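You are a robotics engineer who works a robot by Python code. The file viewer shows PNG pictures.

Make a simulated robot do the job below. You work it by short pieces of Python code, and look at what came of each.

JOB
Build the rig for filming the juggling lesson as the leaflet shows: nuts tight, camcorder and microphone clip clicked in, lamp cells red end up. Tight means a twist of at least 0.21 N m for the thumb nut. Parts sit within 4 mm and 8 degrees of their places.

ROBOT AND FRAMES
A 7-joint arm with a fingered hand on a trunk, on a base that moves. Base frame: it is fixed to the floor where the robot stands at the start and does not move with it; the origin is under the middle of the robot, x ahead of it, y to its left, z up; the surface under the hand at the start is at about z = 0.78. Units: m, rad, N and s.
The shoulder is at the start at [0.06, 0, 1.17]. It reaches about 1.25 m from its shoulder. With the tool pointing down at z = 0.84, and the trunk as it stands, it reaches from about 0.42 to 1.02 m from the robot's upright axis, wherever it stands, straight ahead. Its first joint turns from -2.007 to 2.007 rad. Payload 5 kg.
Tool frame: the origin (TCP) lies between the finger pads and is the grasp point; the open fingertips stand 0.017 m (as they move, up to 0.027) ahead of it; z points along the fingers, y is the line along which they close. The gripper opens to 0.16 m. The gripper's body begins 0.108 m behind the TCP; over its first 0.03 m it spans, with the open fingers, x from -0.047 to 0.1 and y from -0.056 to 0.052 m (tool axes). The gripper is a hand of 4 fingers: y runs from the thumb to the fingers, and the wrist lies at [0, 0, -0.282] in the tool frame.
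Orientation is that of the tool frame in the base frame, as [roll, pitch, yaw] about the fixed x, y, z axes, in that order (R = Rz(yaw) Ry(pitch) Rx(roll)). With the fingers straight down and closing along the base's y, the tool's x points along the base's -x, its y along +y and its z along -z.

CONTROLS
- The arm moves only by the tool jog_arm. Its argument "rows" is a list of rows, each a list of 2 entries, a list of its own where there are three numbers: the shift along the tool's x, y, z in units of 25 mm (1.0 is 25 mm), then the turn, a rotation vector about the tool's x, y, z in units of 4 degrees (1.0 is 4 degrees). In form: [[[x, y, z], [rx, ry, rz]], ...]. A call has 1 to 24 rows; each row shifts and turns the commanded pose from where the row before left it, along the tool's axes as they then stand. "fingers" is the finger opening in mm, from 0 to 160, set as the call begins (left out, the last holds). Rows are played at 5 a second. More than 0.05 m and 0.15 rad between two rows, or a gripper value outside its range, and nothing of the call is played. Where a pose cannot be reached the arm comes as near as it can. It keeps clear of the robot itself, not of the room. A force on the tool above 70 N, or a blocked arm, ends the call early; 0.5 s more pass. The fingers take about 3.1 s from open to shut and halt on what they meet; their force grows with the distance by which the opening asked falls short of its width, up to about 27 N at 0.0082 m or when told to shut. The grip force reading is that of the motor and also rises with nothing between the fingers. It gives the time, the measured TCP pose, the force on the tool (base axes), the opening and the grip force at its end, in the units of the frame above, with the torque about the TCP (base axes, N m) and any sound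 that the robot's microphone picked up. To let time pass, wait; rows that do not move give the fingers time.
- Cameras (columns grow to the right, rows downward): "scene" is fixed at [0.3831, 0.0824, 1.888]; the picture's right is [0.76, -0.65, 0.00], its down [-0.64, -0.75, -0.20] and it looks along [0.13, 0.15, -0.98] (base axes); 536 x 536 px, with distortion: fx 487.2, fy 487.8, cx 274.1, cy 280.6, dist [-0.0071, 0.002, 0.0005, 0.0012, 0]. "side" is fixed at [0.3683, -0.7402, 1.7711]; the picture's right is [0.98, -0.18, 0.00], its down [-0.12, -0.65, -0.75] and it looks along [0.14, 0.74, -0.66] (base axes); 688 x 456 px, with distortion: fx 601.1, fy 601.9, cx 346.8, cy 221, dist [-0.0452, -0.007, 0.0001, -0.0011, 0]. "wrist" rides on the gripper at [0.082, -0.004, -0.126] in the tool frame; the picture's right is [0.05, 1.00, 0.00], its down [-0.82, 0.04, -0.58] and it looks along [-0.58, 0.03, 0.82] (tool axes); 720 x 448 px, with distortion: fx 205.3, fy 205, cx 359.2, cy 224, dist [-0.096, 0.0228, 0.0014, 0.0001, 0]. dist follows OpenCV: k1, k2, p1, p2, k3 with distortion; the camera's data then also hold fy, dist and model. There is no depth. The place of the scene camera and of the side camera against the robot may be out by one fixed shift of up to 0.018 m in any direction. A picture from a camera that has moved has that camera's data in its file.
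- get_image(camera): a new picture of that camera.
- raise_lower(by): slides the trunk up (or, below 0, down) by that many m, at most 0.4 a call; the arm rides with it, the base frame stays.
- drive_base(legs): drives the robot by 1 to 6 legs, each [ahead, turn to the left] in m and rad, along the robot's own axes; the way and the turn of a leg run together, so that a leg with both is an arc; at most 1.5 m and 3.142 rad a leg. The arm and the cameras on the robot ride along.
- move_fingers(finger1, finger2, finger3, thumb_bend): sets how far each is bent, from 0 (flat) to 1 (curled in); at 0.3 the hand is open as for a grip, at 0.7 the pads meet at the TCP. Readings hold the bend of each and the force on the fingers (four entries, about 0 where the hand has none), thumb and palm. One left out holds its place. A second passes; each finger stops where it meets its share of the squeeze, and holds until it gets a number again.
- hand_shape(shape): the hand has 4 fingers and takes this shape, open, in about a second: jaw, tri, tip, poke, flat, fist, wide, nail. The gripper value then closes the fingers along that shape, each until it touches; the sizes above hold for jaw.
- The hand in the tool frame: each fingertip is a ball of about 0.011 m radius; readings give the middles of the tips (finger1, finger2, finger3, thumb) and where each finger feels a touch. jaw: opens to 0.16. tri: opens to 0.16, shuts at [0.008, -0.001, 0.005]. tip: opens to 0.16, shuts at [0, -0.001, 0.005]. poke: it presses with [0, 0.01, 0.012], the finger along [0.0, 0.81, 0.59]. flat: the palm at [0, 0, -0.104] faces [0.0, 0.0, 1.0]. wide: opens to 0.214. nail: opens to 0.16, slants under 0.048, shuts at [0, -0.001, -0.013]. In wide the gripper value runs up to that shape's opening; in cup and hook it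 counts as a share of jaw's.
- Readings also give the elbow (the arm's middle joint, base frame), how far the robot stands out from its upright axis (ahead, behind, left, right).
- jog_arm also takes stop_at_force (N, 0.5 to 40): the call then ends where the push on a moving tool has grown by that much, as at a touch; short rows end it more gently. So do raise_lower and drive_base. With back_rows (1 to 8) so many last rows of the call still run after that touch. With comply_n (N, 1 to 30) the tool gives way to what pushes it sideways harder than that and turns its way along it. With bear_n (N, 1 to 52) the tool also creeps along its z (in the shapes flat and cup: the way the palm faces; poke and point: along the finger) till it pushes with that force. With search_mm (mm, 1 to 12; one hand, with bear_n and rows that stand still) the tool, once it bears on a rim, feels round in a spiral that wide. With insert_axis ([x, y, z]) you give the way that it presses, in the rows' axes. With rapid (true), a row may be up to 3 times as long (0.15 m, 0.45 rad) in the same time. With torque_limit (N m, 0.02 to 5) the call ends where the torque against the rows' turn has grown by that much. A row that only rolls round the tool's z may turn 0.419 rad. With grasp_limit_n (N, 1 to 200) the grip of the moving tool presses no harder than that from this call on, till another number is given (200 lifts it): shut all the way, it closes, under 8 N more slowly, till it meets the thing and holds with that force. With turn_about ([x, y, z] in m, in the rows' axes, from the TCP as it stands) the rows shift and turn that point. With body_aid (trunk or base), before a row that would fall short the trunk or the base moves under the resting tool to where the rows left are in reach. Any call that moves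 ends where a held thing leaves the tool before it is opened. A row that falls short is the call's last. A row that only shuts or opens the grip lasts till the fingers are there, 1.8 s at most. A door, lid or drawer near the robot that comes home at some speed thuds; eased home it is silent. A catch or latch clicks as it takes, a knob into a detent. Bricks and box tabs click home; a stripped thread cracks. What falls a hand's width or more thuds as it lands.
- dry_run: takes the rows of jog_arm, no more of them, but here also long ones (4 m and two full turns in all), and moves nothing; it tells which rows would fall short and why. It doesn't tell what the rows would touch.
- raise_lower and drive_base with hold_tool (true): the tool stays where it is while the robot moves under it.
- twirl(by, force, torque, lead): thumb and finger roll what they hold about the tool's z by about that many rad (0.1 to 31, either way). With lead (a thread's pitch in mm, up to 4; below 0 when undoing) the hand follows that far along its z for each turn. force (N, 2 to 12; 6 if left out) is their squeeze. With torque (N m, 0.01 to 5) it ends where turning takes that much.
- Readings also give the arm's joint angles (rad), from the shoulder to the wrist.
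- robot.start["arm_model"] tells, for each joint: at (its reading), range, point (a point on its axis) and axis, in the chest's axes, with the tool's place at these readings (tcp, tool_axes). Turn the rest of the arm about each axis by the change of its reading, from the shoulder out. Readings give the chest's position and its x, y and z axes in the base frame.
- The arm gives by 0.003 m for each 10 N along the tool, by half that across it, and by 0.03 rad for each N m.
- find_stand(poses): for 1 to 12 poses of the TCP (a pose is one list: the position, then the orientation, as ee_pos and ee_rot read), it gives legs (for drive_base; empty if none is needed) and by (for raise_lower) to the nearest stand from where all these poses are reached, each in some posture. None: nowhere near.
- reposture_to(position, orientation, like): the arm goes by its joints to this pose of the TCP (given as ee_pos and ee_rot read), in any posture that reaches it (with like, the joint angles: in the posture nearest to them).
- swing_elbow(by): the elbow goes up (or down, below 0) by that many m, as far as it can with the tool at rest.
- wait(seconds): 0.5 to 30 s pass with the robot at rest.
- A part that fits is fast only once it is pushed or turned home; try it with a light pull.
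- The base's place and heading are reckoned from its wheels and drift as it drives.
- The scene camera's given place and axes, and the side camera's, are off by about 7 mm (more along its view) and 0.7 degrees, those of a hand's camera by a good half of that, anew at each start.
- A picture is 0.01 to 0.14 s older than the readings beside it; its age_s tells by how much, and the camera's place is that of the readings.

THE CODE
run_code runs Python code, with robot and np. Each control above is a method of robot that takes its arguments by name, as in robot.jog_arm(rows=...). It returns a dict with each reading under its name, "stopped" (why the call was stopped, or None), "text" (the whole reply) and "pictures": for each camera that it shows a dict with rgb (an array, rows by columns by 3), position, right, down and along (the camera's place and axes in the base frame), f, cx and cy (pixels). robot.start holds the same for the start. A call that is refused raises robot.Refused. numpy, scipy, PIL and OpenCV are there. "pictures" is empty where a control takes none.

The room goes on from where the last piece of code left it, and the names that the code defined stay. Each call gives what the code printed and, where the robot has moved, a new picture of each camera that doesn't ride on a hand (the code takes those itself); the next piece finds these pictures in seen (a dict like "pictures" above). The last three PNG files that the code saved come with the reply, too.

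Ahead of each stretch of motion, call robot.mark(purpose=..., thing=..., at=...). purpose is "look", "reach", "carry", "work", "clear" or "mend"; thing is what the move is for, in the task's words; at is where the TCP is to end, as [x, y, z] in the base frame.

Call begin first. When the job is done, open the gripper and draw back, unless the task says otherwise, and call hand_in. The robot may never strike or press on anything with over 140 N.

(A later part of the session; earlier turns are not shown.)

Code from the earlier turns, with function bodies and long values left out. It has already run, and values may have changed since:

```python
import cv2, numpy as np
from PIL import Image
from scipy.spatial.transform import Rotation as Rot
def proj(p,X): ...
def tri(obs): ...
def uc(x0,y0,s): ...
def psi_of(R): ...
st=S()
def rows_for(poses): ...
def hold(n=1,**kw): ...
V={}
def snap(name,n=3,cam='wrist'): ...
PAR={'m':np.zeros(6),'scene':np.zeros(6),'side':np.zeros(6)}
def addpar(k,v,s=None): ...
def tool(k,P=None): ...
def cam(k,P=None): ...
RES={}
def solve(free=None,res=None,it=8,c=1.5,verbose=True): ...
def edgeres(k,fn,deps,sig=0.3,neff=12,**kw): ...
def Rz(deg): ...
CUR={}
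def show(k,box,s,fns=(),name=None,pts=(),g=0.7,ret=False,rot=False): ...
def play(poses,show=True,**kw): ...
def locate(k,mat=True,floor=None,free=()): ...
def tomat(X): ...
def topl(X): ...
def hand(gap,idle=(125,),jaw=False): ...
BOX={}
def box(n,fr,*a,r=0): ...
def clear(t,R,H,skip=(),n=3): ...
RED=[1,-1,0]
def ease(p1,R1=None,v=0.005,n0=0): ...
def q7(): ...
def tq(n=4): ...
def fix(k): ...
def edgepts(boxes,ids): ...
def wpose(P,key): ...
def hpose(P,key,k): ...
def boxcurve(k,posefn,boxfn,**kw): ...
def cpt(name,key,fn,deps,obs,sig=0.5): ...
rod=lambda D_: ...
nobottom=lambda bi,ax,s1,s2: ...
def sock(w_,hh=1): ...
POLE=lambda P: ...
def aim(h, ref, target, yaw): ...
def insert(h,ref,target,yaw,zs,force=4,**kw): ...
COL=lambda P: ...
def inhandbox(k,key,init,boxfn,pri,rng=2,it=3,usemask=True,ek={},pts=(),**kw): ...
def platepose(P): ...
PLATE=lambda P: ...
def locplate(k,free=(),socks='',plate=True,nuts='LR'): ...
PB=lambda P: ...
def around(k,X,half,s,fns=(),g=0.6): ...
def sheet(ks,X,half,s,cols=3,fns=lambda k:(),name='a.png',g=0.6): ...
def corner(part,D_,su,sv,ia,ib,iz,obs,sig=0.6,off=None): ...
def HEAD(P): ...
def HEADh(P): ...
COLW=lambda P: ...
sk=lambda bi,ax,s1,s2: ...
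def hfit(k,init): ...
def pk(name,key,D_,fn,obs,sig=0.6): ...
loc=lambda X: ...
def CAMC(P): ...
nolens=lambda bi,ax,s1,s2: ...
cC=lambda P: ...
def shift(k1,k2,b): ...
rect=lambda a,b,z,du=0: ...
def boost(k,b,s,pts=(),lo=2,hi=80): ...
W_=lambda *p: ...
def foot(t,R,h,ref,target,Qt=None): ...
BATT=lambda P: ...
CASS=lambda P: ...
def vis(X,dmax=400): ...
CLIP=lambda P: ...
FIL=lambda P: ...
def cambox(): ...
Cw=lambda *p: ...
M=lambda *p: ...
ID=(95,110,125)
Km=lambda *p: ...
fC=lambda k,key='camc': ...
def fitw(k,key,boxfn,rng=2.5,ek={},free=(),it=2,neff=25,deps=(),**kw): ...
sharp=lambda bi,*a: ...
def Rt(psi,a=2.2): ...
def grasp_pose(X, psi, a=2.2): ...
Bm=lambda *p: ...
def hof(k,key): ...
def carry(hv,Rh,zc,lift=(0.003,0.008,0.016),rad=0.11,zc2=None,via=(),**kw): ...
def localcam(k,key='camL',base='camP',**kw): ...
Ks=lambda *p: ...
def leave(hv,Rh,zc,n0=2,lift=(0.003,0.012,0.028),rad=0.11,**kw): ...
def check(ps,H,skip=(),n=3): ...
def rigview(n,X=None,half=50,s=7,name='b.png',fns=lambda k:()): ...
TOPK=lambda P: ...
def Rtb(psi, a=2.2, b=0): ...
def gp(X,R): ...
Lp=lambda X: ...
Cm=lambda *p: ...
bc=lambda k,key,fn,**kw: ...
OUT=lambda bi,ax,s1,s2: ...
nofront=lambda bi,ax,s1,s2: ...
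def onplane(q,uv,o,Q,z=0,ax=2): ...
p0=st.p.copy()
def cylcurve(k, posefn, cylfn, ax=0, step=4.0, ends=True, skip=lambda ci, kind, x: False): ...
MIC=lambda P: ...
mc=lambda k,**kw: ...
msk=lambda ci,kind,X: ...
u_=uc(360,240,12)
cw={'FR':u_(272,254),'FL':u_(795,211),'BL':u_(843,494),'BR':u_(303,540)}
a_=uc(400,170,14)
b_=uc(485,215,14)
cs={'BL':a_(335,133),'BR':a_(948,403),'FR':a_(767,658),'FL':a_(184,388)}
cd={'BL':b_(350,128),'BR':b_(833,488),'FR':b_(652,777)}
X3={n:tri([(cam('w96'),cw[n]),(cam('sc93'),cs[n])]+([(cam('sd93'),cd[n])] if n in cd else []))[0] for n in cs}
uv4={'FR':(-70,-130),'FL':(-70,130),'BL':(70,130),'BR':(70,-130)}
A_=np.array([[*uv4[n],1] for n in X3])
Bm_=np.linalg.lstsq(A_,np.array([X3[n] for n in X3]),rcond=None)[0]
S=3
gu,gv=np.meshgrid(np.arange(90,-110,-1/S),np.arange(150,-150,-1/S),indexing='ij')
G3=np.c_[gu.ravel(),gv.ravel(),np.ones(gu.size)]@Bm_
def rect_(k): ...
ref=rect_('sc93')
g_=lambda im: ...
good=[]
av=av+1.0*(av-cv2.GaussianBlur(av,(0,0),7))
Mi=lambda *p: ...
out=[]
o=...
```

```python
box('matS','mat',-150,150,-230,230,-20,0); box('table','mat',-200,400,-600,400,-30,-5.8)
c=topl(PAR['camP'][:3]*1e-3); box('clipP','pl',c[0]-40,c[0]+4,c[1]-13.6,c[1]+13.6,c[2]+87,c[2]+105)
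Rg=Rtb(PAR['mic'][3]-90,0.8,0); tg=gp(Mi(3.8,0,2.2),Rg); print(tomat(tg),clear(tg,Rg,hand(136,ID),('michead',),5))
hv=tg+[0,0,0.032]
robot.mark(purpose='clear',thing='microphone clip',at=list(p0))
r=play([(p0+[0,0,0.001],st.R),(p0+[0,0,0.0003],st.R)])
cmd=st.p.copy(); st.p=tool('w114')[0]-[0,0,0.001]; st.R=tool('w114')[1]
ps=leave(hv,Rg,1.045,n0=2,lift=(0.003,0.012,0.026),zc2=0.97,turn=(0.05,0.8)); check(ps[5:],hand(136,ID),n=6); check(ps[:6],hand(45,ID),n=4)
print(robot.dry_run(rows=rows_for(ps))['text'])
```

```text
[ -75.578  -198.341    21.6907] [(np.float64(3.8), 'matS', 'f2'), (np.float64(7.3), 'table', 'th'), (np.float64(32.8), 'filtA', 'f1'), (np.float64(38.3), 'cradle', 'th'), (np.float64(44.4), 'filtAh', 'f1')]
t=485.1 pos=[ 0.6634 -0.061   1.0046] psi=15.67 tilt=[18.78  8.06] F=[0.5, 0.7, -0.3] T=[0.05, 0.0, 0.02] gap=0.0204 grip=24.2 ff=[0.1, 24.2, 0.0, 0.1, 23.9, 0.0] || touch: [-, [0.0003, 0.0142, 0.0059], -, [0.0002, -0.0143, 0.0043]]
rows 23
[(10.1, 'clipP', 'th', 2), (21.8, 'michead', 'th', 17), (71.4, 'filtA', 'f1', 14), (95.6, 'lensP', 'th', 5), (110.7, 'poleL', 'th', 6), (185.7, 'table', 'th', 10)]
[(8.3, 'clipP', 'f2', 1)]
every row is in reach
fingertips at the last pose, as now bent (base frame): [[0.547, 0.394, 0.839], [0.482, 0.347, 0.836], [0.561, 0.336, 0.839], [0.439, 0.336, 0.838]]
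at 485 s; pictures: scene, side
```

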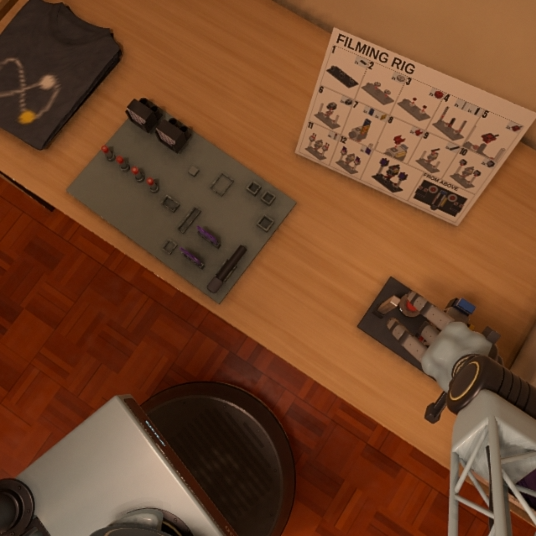

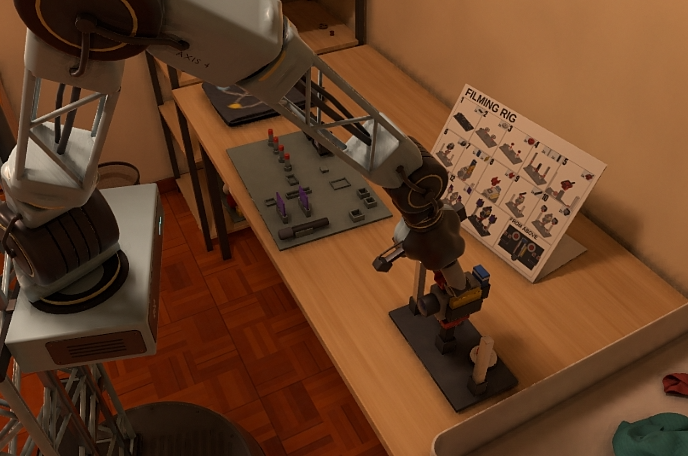

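```python
robot.mark(purpose='reach',thing='microphone',at=list(tg))
r=play(ps,fingers=136)
snap('w115'); locate('w115'); t,R=tool('w115'); print('tcp-hover (u,v,w)',((t-hv)@Rz(13.7)*1e3).round(1),np.degrees(Rot.from_matrix(Rg.T@R).as_rotvec())); print(st.r['fingertips'])
show('w115',(240,120,480,280),5.5,fns=[mc('w115')],name='a.png'); rigview(115,Cw(-10,0,70),45,7.5)
```

```text
t=492.9 pos=[0.4602 0.3421 0.8415] psi=-75.84 tilt=[0.89 0.34] F=[-0.3, 0.4, -0.3] T=[0.03, -0.03, 0.02] gap=0.1367 grip=0.1 ff=[0.0, 0.0, 0.1, 0.1, 0.0, 0.0]
tcp-hover (u,v,w) [-1.  -0.4  1.1] [-0.0599  0.0871 -0.2292]
[[0.0297, 0.1216, -0.0118], [-0.0006, 0.0775, 0.0064], [-0.0303, 0.1242, -0.0145], [-0.0006, -0.081, 0.0045]]
at 493 s; pictures: scene, side, a.png, b.png
```

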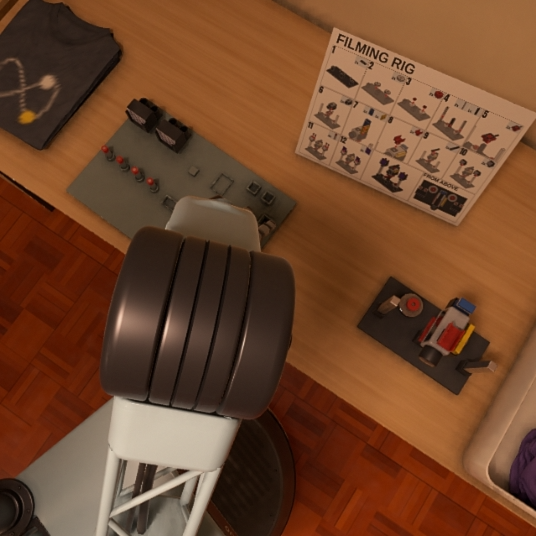

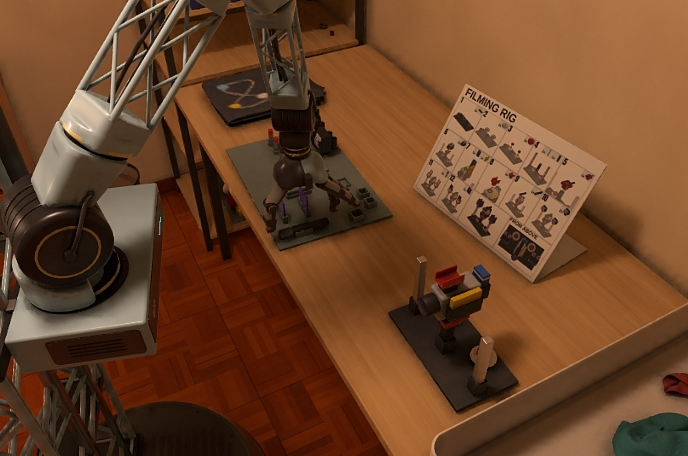

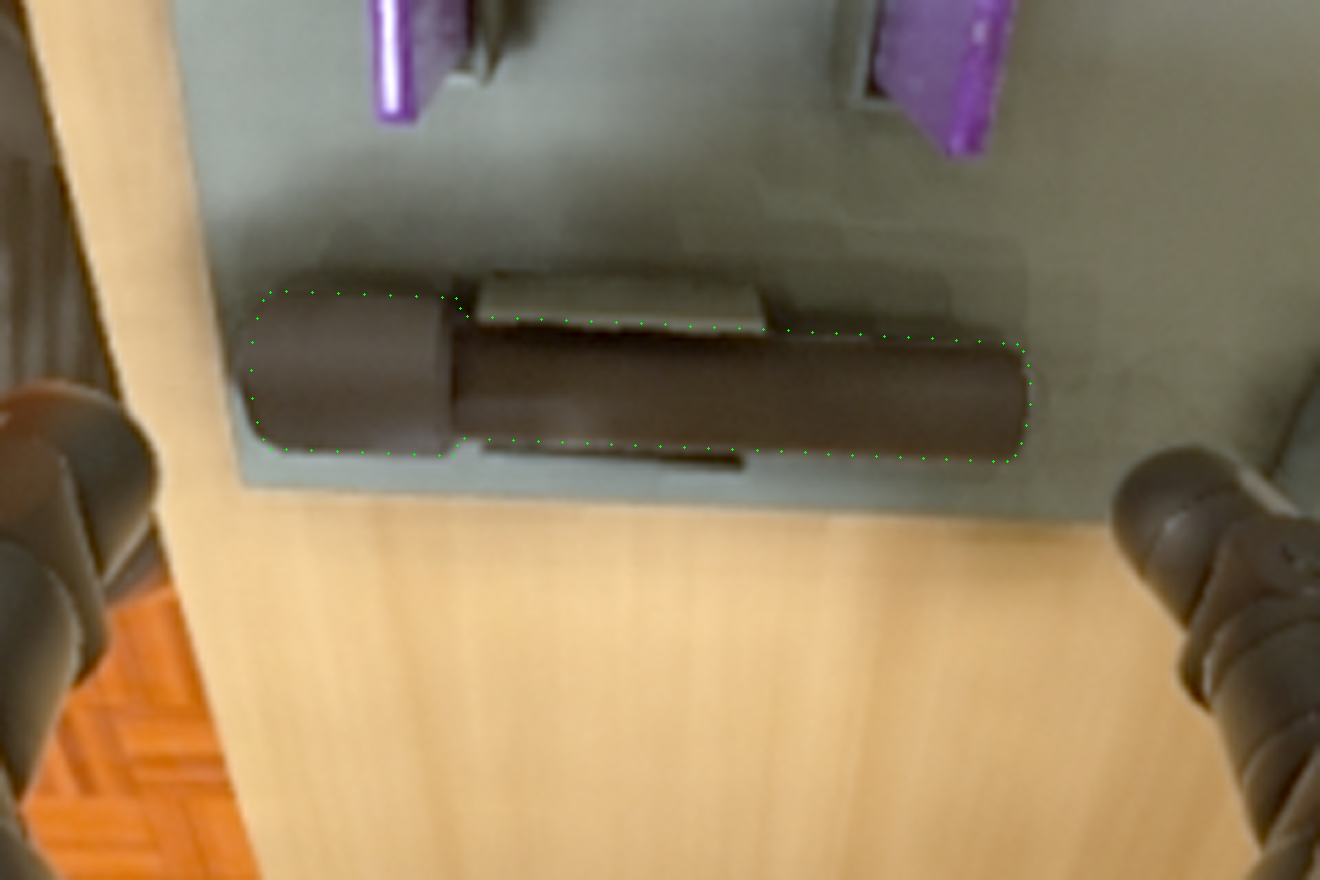

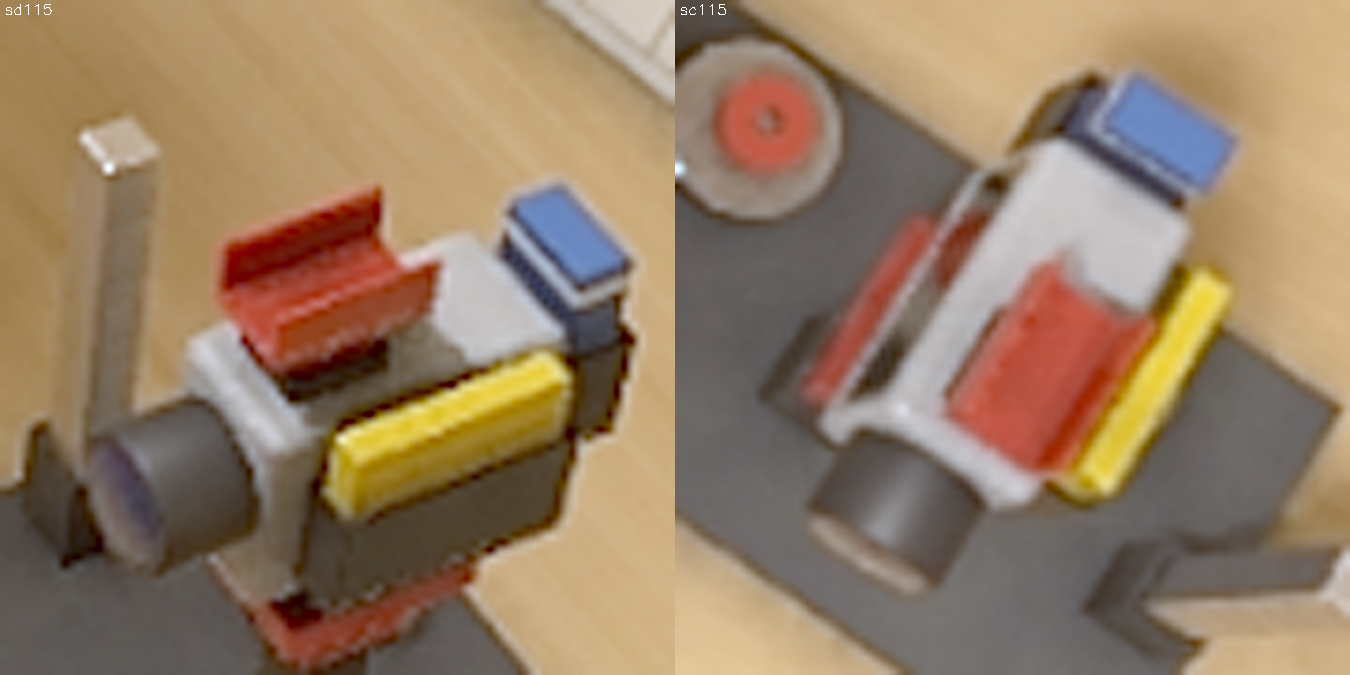

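```python
u_=uc(240,120,5.5); o,Q=wpose(PAR,'mic')
for p_ in [(476,318),(766,330)]: print('cradle',onplane(cam('w115'),u_(*p_),o,Q,3.3).round(1))
addpar('micD',[-27,64.8,9.9,-55,12.8,-59.6,10],[1,1,.3,.3,.3,2,.3])
MIC=lambda P:(lambda j,b,r,f,R_,f2,r2:[(j,b,r),(f,j,R_),(f2,f,r2)])(*P['micD'])
msk=lambda ci,kind,X:(ci==0 and X[0]<30) or (ci==1 and kind in('a','b')) or (ci==2 and kind!='a')
for it in range(2):
    for k in ['w77','w80','w74','w73','w102','w103','w108','w109','w115']:
        RES['e_mic_'+k]=edgeres(k,mc(k,skip=msk),['mic','micD'],rng=2,neff=40 if k=='w115' else 10,thr=2.5)
    solve(free=['mic','micD'])
print(PAR['mic'],tomat(PAR['mic'][:3]*1e-3),PAR['micD'])
xm=(PAR['micD'][1]+PAR['micD'][5])/2
Rg=Rtb(PAR['mic'][3]-90,0.8,0); tg=gp(Mi(xm,0,2.0),Rg)
fix('w115')
robot.mark(purpose='reach',thing='microphone',at=list(tg))
r=play(ease(tg,Rg,v=0.005,n0=2),stop_at_force=3)
snap('w116',2); locate('w116'); t,R=tool('w116'); e=(t-tg)@Rz(13.7)*1e3; print('tcp-tg',e.round(1))
if not r['stopped'] and abs(e[1])<1.6 and abs(e[2])<2:
    r=hold(3,fingers=100,grasp_limit_n=12)
snap('w117',2); locate('w117'); t,R=tool('w117'); print('tcp-tg',((t-tg)@Rz(13.7)*1e3).round(1))
hI0=hof('w117','mic'); print(hI0)
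show('w117',(220,130,500,290),4.8,fns=[mc('w117')],name='a.png');
```

```text
cradle [-22.7  11.8   3.3]
cradle [22.5 12.   3.3]
rms(sig) 1.5 305
rms(sig) 1.49 310
[456.8126 339.9179 801.632   13.8729  -0.0379   0.1467] [ -79.9989 -198.3141   14.7699] [-26.9934  64.9914   9.7661 -54.9986  12.8159 -58.6311   9.7673]
t=494.6 pos=[0.4625 0.3408 0.8086] psi=-76.30 tilt=[0.79 0.31] F=[0.1, 0.1, -0.1] T=[0.03, 0.04, -0.03] gap=0.1367 grip=0.1 ff=[0.0, 0.0, 0.0, 0.1, 0.1, 0.0]
tcp-tg [ 1.9 -0.3  1.3]
t=496.3 pos=[0.4623 0.341  0.8104] psi=-76.18 tilt=[0.9  0.34] F=[-0.4, -0.4, -0.5] T=[0.02, -0.01, -0.01] gap=0.1173 grip=12.4 ff=[0.0, 11.0, 0.0, 0.0, 10.8, 0.0] || mean force: [0.0, -0.04, 0.25] | touch: [-, [0.0004, 0.0594, 0.0068], -, [0.0001, -0.0656, 0.0032]]
tcp-tg [1.4 0.3 1.3]
[ -0.2847  -5.3395   8.2203   0.8565   0.648  -90.0568]
at 496 s; pictures: scene, side, a.png
```

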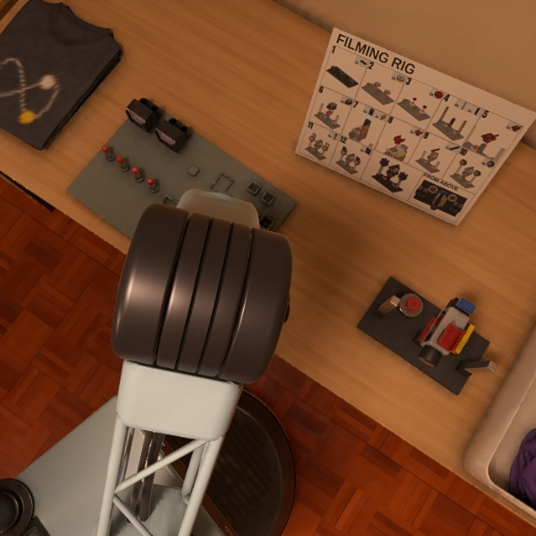

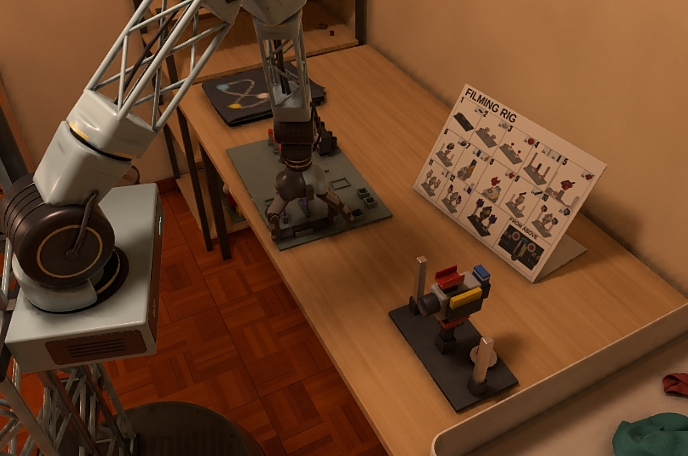

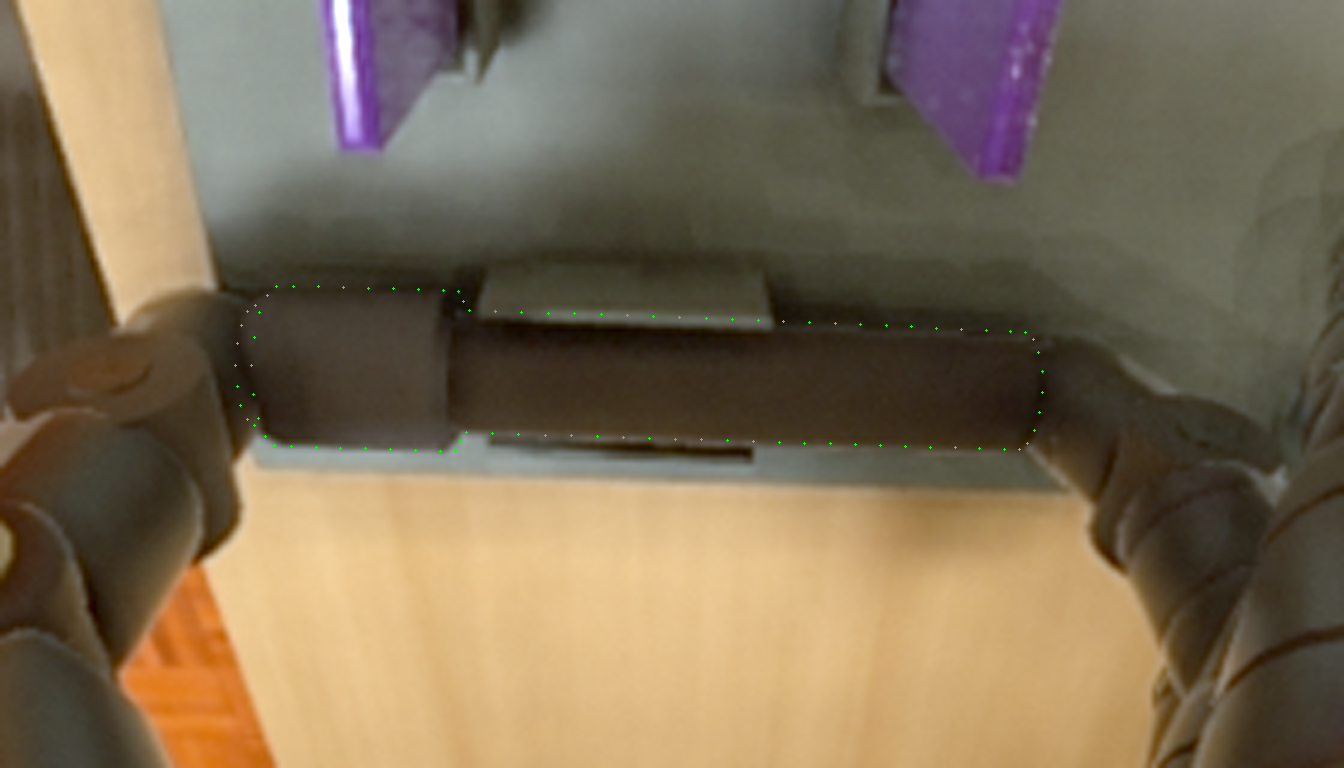

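```python
fix('w117'); BOX.pop('michead'); BOX.pop('cradle')
addpar('clipP',[*(Cw(-18.3,0,68.3)*1e3),PAR['camP'][3],0,0],[2,2,0.7,1.5,1,1])
Cp=lambda *p:(lambda o,Q:o+Q@np.array(p)*1e-3)(*wpose(PAR,'clipP'))
hv,Rh=aim(hI0,[0,0,0],Cp(-1.5,0,36.6+9.8+10),PAR['camP'][3]); print(hv,psi_of(Rh))
ps=carry(hv,Rh,1.06,lift=(0.003,0.009,0.02)); check(ps[2:],hand(124,ID),n=4)
robot.mark(purpose='carry',thing='microphone',at=list(hv-[0,0,0.024]))
r=play(ps)
snap('w118'); locplate('w118'); t,R=tool('w118')
def inhandcyl(k,key,init,cylfn,pri,ax=0,rng=2,it=3,skip=lambda *a:False,usemask=False,**kw):
    addpar(key,init,pri)
    for i in range(it):
        fn=cylcurve(k,lambda P:hpose(P,key,k),cylfn,ax=ax,skip=skip); CUR[key]=(fn,[key])
        rs={'a':edgeres(k,fn,[key],rng=rng,usemask=usemask,neff=30,**kw)}; solve(free=[key],res=rs,verbose=False)
    r=rs['a'][1](PAR)[0]; print(key,PAR[key].round(2),solve.sd[key].round(2),'n',len(r),'med',np.median(np.abs(r)).round(2)); return PAR[key].copy()
addpar('h118',hI0,1); CUR['h118']=(cylcurve('w118',lambda P:hpose(P,'h118','w118'),MIC),['h118'])
show('w118',(220,100,500,290),4.8,fns=['h118',bc('w118','clipP',CLIP),*fC('w118','camP')],name='a.png');
```

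```text
[ 0.6768 -0.056   1.036 ] -75.36220380843804
rows 21
[(23.0, 'matS', 'th', 1), (39.5, 'battP', 'f2', 18), (45.6, 'clipP', 'th', 18), (53.9, 'filtA', 'f1', 2)]
t=501.0 pos=[ 0.6754 -0.0566  1.0353] psi=-75.67 tilt=[0.53 0.37] F=[0.4, -0.3, -0.2] T=[0.02, 0.04, 0.0] gap=0.1242 grip=12.1 ff=[0.0, 10.2, 0.0, 0.1, 10.2, 0.0] || touch: [-, [0.0009, 0.0602, 0.0059], -, [-0.0003, -0.0657, 0.0054]]
at 501 s; pictures: scene, side, a.png
```

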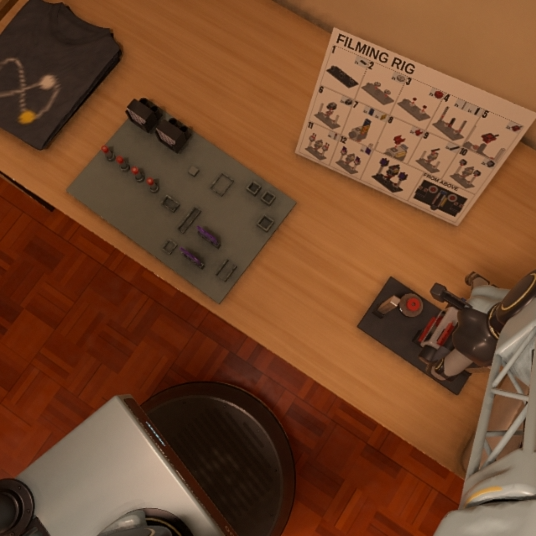

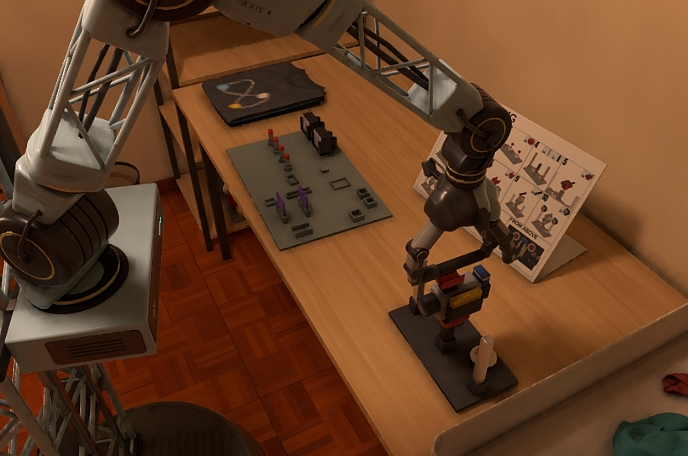

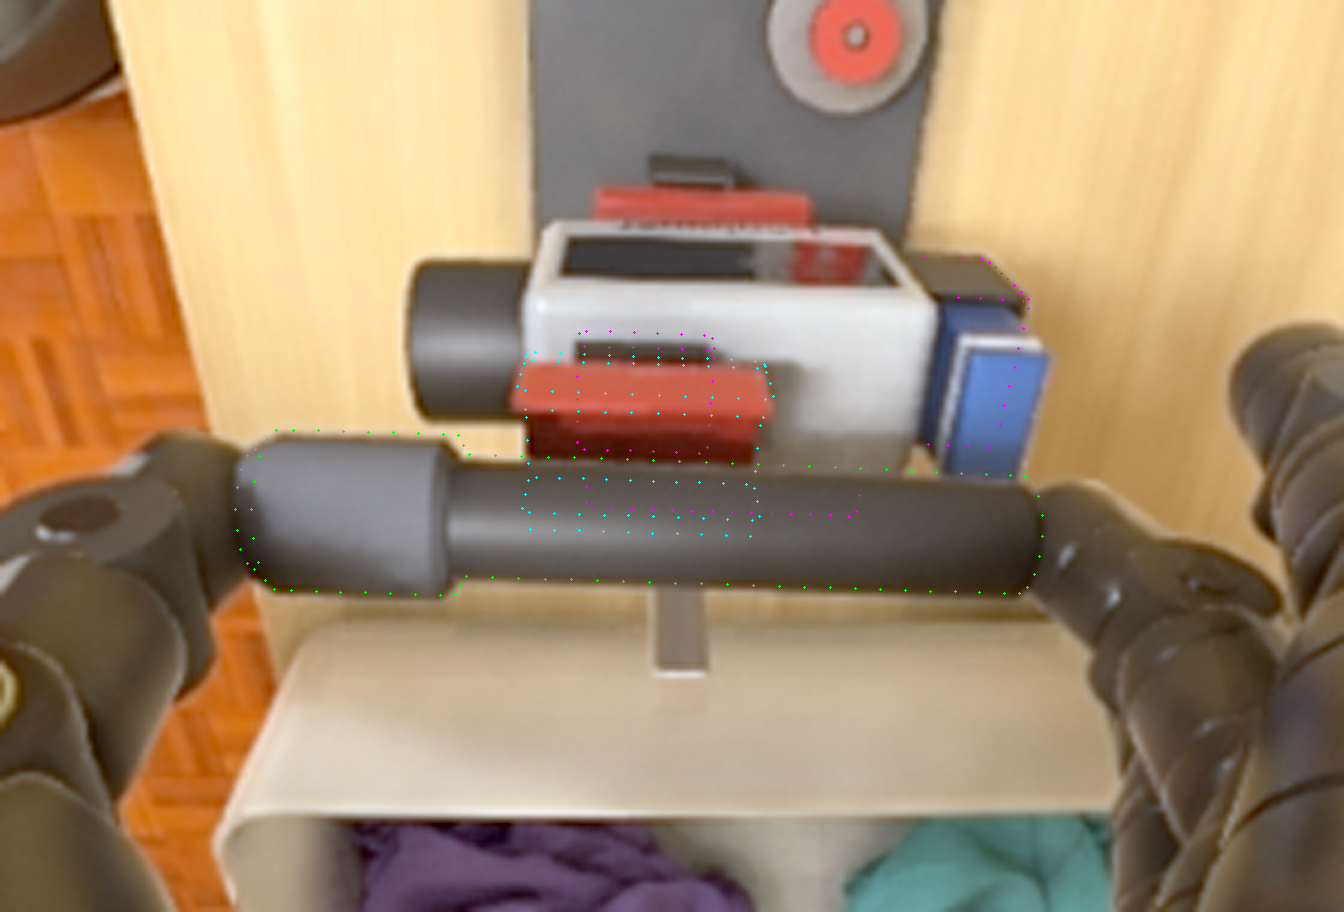

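```python
addpar('clipP',[*(Cw(-18.3,-1,69.0)*1e3),PAR['camP'][3],0,0],[2,2,0.4,1.5,0.5,0.5])
NEARW=lambda P:(lambda a,b,z0,z1,bi,zi:[(-a,a,-b,b,z0,z1)])(*P['clipD'])
# near wall's lower edge and ends only (the microphone hides the far side)
def nearclip(P):
    a,b,z0,z1,bi,zi=P['clipD']; o,Q=wpose(P,'clipP')
    X=[[x,b,z0] for x in np.linspace(-19,19,10)]+[[s*a,b,z] for s in(-1,1) for z in np.linspace(z0+3,z1-2,4)]+[[s*a,y,zi] for s in(-1,1) for y in (-3,0,3)]
    Tn=[[1,0,0]]*10+[[0,0,1]]*8+[[0,1,0]]*6
    return o+np.array(X)@Q.T*1e-3,np.array(Tn,float)@Q.T
for it in range(2):
    RES['e_clipP_w118']=edgeres('w118',nearclip,['clipP'],rng=2.5,chan=RED,thr=3,usemask=False,neff=20); solve(free=['clipP'])
print(PAR['clipP'],topl(PAR['clipP'][:3]*1e-3))
hI=inhandcyl('w118','h118',hI0,MIC,[1,0.5,0.3,0.7,0.3,0.7],skip=lambda ci,kind,X:kind in('a','b') or ci==2)
t,R=tool('w118'); foot(t,R,hI,[0,0,0],Cp(0,0,32.6))
show('w118',(290,150,450,240),8,fns=['h118',nearclip],name='a.png');
```

```text
rms(sig) 0.56 23
rms(sig) 0.52 23
[673.0065 -58.4056 972.1469  14.8987  -0.1317   0.1273] [-28.8799  -0.6166 182.076 ]
h118 [ -1.13  -5.34   8.15   1.14   0.7  -89.66] [0.17 0.5  0.27 0.61 0.29 0.26] n 58 med 0.63
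ref-target (u,v,w) mm [-2.3  0.  22. ] tilt [0.5 0.1] yaw 14.1 tcp-cmd [-1.2 -0.6 -1. ]
at 501 s; pictures: a.png
```

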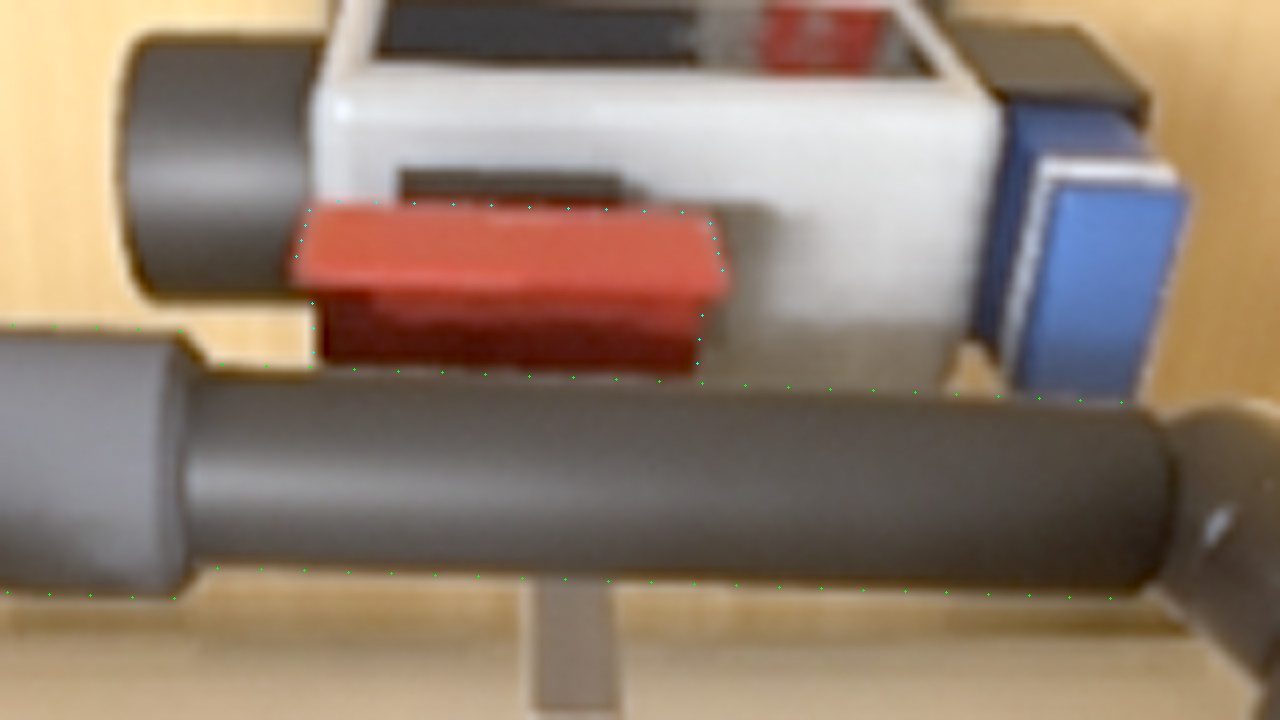

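```python
fix('w118'); MP=Cp(-0.9,0,32.6)
robot.mark(purpose='carry',thing='microphone',at=list(aim(hI,[0,0,0],MP,PAR['clipP'][3])[0]))
r,p=insert(hI,[0,0,0],MP,PAR['clipP'][3],[16,12,9,6,3,1,-1,-3,-5],force=3)
snap('w119'); locplate('w119'); t,R=tool('w119')
hI2=inhandcyl('w119','h119',hI,MIC,[1,0.5,0.5,0.7,0.3,0.7],skip=lambda ci,kind,X:kind in('a','b') or ci==2 or (ci==0 and X[0]<28))
foot(t,R,hI2,[0,0,0],MP)
show('w119',(240,140,480,290),5.5,fns=['h119',nearclip],name='a.png'); rigview(119,Cw(-10,0,80),45,7.5)
```

```text
t=503.5 pos=[ 0.6772 -0.0566  1.0115] psi=-74.75 tilt=[1.36 0.37] F=[-1.2, -0.5, 1.8] T=[0.0, 0.02, 0.02] gap=0.1241 grip=11.4 ff=[0.1, 10.5, 0.1, 0.1, 10.8, 0.0] || touch: [-, [0.0007, 0.0599, 0.0066], -, [0.0001, -0.0662, 0.0055]] | stopped in row 10: the force on the tool changed by as much as was asked; the commanded pose now lies on the row's line, as far along as the tool got
depth mm 0.9
h119 [ -1.45  -5.34   8.2    1.55   0.78 -89.37] [0.23 0.5  0.38 0.59 0.29 0.25] n 32 med 0.96
ref-target (u,v,w) mm [ 0.6 -0.2 -0.6] tilt [-0.   0.4] yaw 14.6 tcp-cmd [0.5 0.3 0.4]
at 503 s; pictures: scene, side, a.png, b.png
```

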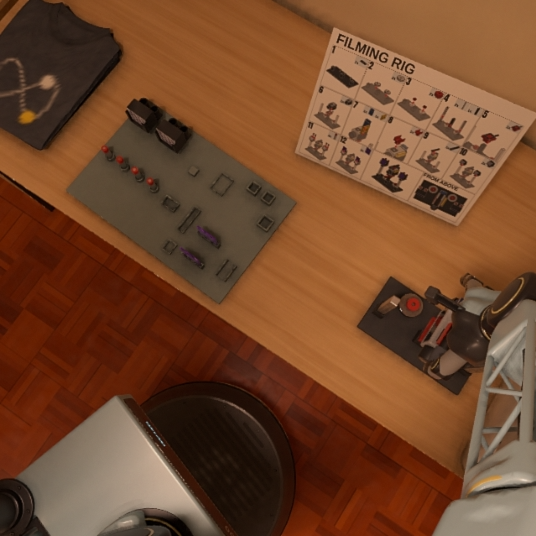

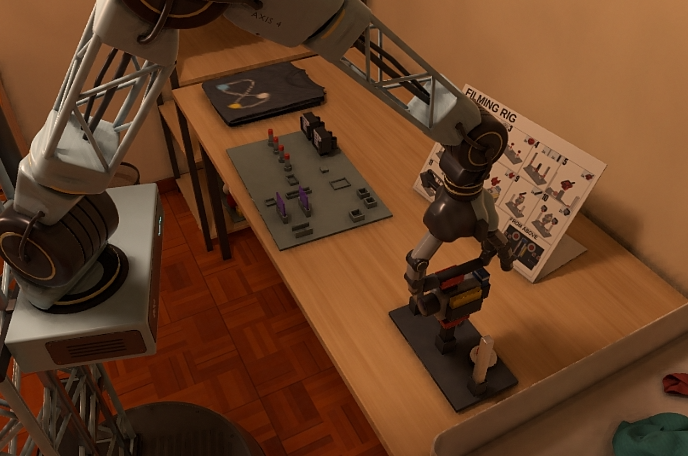

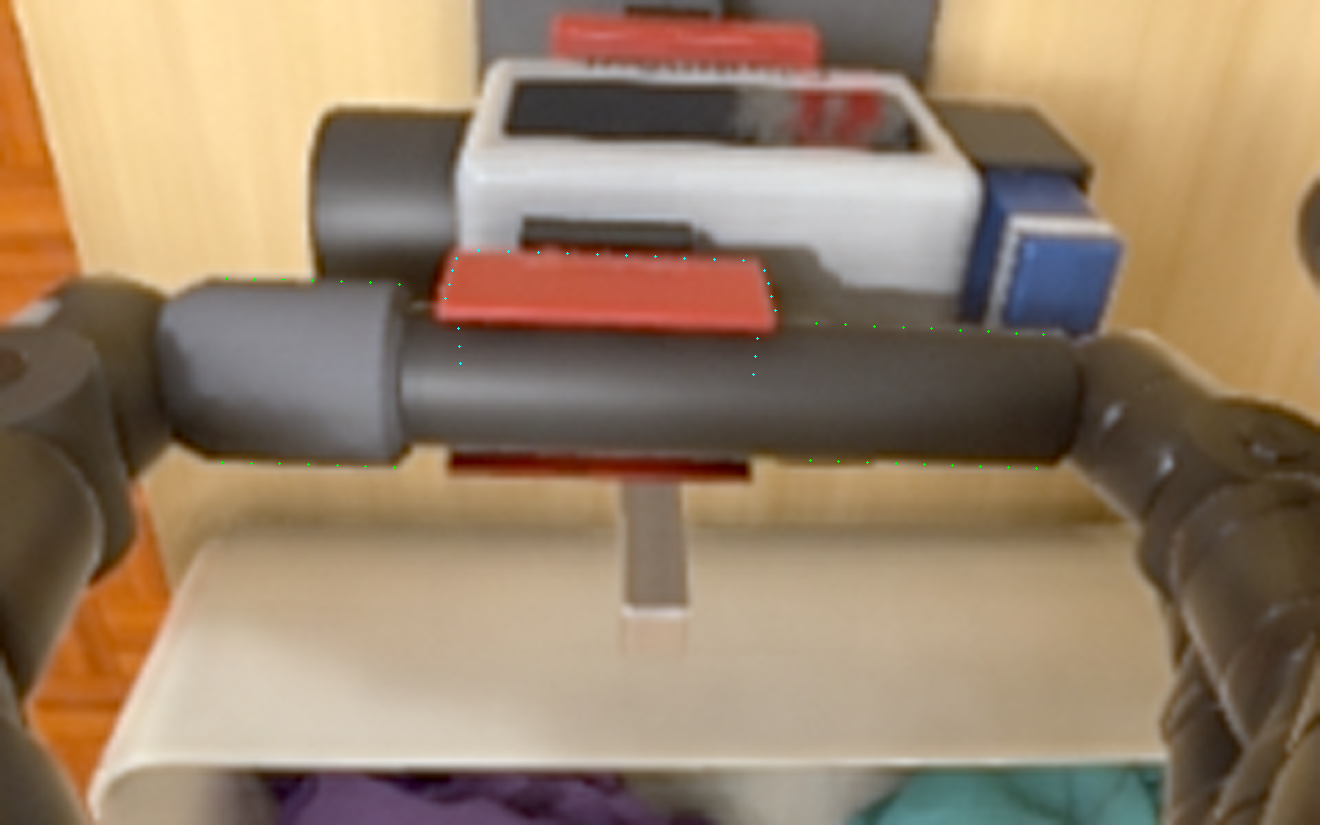

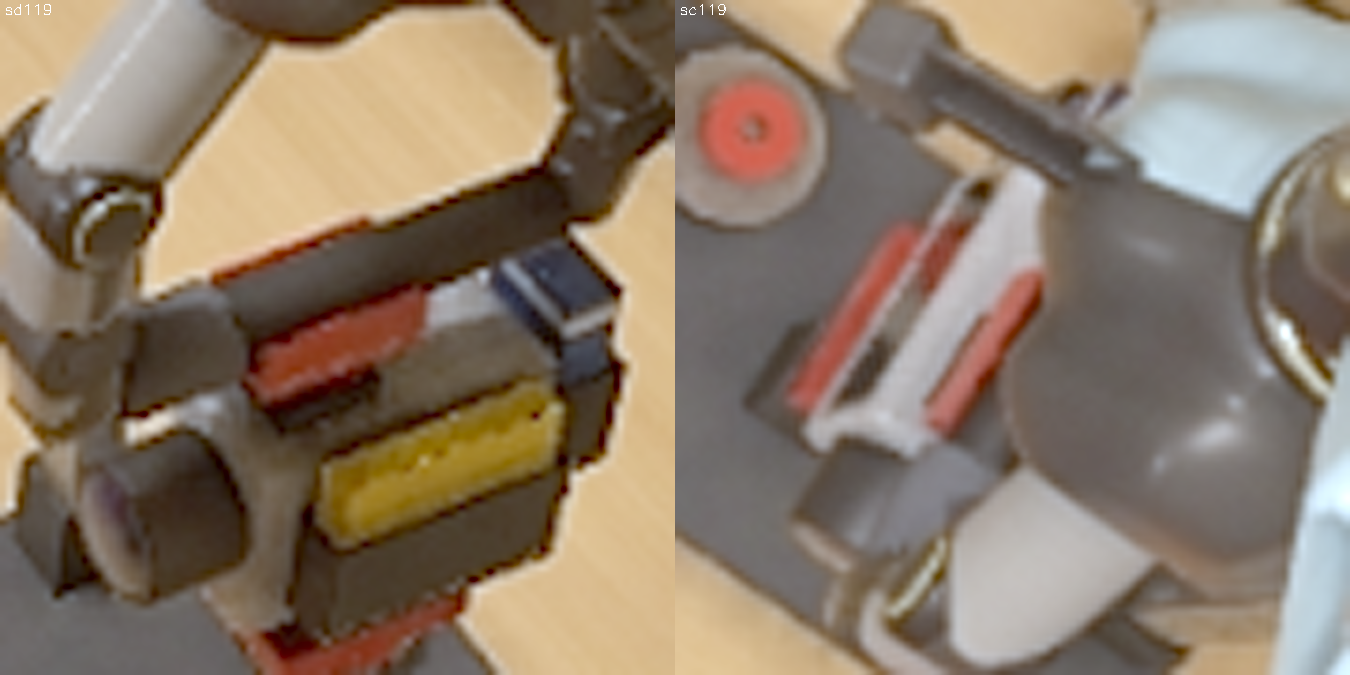

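```python
XL2=M(100,93,45); XL1=M(100,179,45)
for o in vis(XL2,380): print(o)
print()
for o in vis(XL1,380): print(o)
```

```text
('w2', [-268.0, 59.0, 181.0], [422.0, 296.0])
('w3', [-268.0, -9.0, 122.0], [275.0, 333.0])
('w3b', [-268.0, -9.0, 123.0], [275.0, 333.0])
('w4', [-267.0, 47.0, 115.0], [170.0, 305.0])
('w5', [-270.0, 47.0, 103.0], [161.0, 316.0])
('w6', [-270.0, 46.0, 129.0], [178.0, 295.0])
('w7', [-269.0, 47.0, 112.0], [166.0, 308.0])
('w8', [-265.0, 40.0, 133.0], [187.0, 292.0])
('w9', [-265.0, 44.0, 106.0], [166.0, 313.0])
('w10', [-265.0, 45.0, 100.0], [161.0, 318.0])
('w11', [-277.0, 58.0, 126.0], [161.0, 299.0])
('w12', [-277.0, 58.0, 103.0], [142.0, 319.0])
('w13', [-274.0, 54.0, 115.0], [147.0, 315.0])
('w28', [-146.0, 3.0, 197.0], [344.0, 229.0])
('w29', [-147.0, 2.0, 180.0], [343.0, 239.0])
('w30', [-148.0, 0.0, 104.0], [338.0, 297.0])
('w31', [-148.0, 1.0, 104.0], [338.0, 296.0])
('w52', [-164.0, -58.0, 178.0], [431.0, 244.0])
('w53', [-170.0, -61.0, 105.0], [451.0, 304.0])
('w84', [-36.0, 14.0, 180.0], [402.0, 109.0])
('w85', [-34.0, 17.0, 116.0], [420.0, 128.0])
('w86', [-35.0, 16.0, 144.0], [411.0, 119.0])
('w90', [-98.0, -167.0, 215.0], [492.0, 195.0])
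('w91', [-96.0, -166.0, 133.0], [537.0, 234.0])
('w92', [-97.0, -166.0, 132.0], [537.0, 235.0])
('w97', [-209.0, -95.0, 158.0], [419.0, 289.0])
('w98', [-212.0, -97.0, 136.0], [423.0, 304.0])
('w99', [-212.0, -97.0, 137.0], [423.0, 304.0])
('w102', [-206.0, -156.0, 161.0], [464.0, 283.0])
('w103', [-205.0, -158.0, 130.0], [474.0, 303.0])
('w104', [-205.0, -158.0, 130.0], [474.0, 303.0])

('w2', [-268.0, -27.0, 181.0], [480.0, 274.0])
('w4', [-267.0, -39.0, 115.0], [248.0, 332.0])
('w6', [-270.0, -40.0, 129.0], [251.0, 323.0])
('w7', [-268.0, -39.0, 112.0], [245.0, 335.0])
('w8', [-265.0, -46.0, 133.0], [258.0, 320.0])
('w11', [-277.0, -28.0, 126.0], [237.0, 326.0])
('w13', [-274.0, -32.0, 115.0], [231.0, 339.0])
('w28', [-146.0, -83.0, 197.0], [414.0, 234.0])
('w29', [-147.0, -84.0, 180.0], [418.0, 244.0])
('w30', [-148.0, -86.0, 104.0], [437.0, 302.0])
('w31', [-147.0, -85.0, 104.0], [436.0, 302.0])
('w52', [-164.0, -144.0, 178.0], [505.0, 235.0])
('w53', [-170.0, -147.0, 105.0], [544.0, 293.0])
('w90', [-98.0, -253.0, 215.0], [553.0, 199.0])
('w91', [-96.0, -252.0, 133.0], [618.0, 237.0])
('w92', [-97.0, -252.0, 132.0], [618.0, 238.0])
('w97', [-209.0, -181.0, 158.0], [481.0, 288.0])
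('w98', [-212.0, -183.0, 136.0], [488.0, 302.0])
('w99', [-212.0, -183.0, 137.0], [488.0, 302.0])
('w102', [-206.0, -242.0, 161.0], [521.0, 281.0])
('w103', [-205.0, -244.0, 130.0], [535.0, 300.0])
('w104', [-205.0, -244.0, 130.0], [534.0, 300.0])
at 503 s; pictures: none, as the robot has not moved
```

```python
UL=sheet(['w84','w85','w28','w30','w52','w3b'],XL2,45,5,g=0.45,name='a.png')
UL1=sheet(['w28','w2','w90','w91','w8','w29'],XL1,45,5,g=0.45,name='b.png')
sheet(['sc93','sd93'],(XL1+XL2)/2,40,8,cols=2,g=0.45,name='c.png');
```

```text
at 503 s; pictures: a.png, b.png, c.png
```

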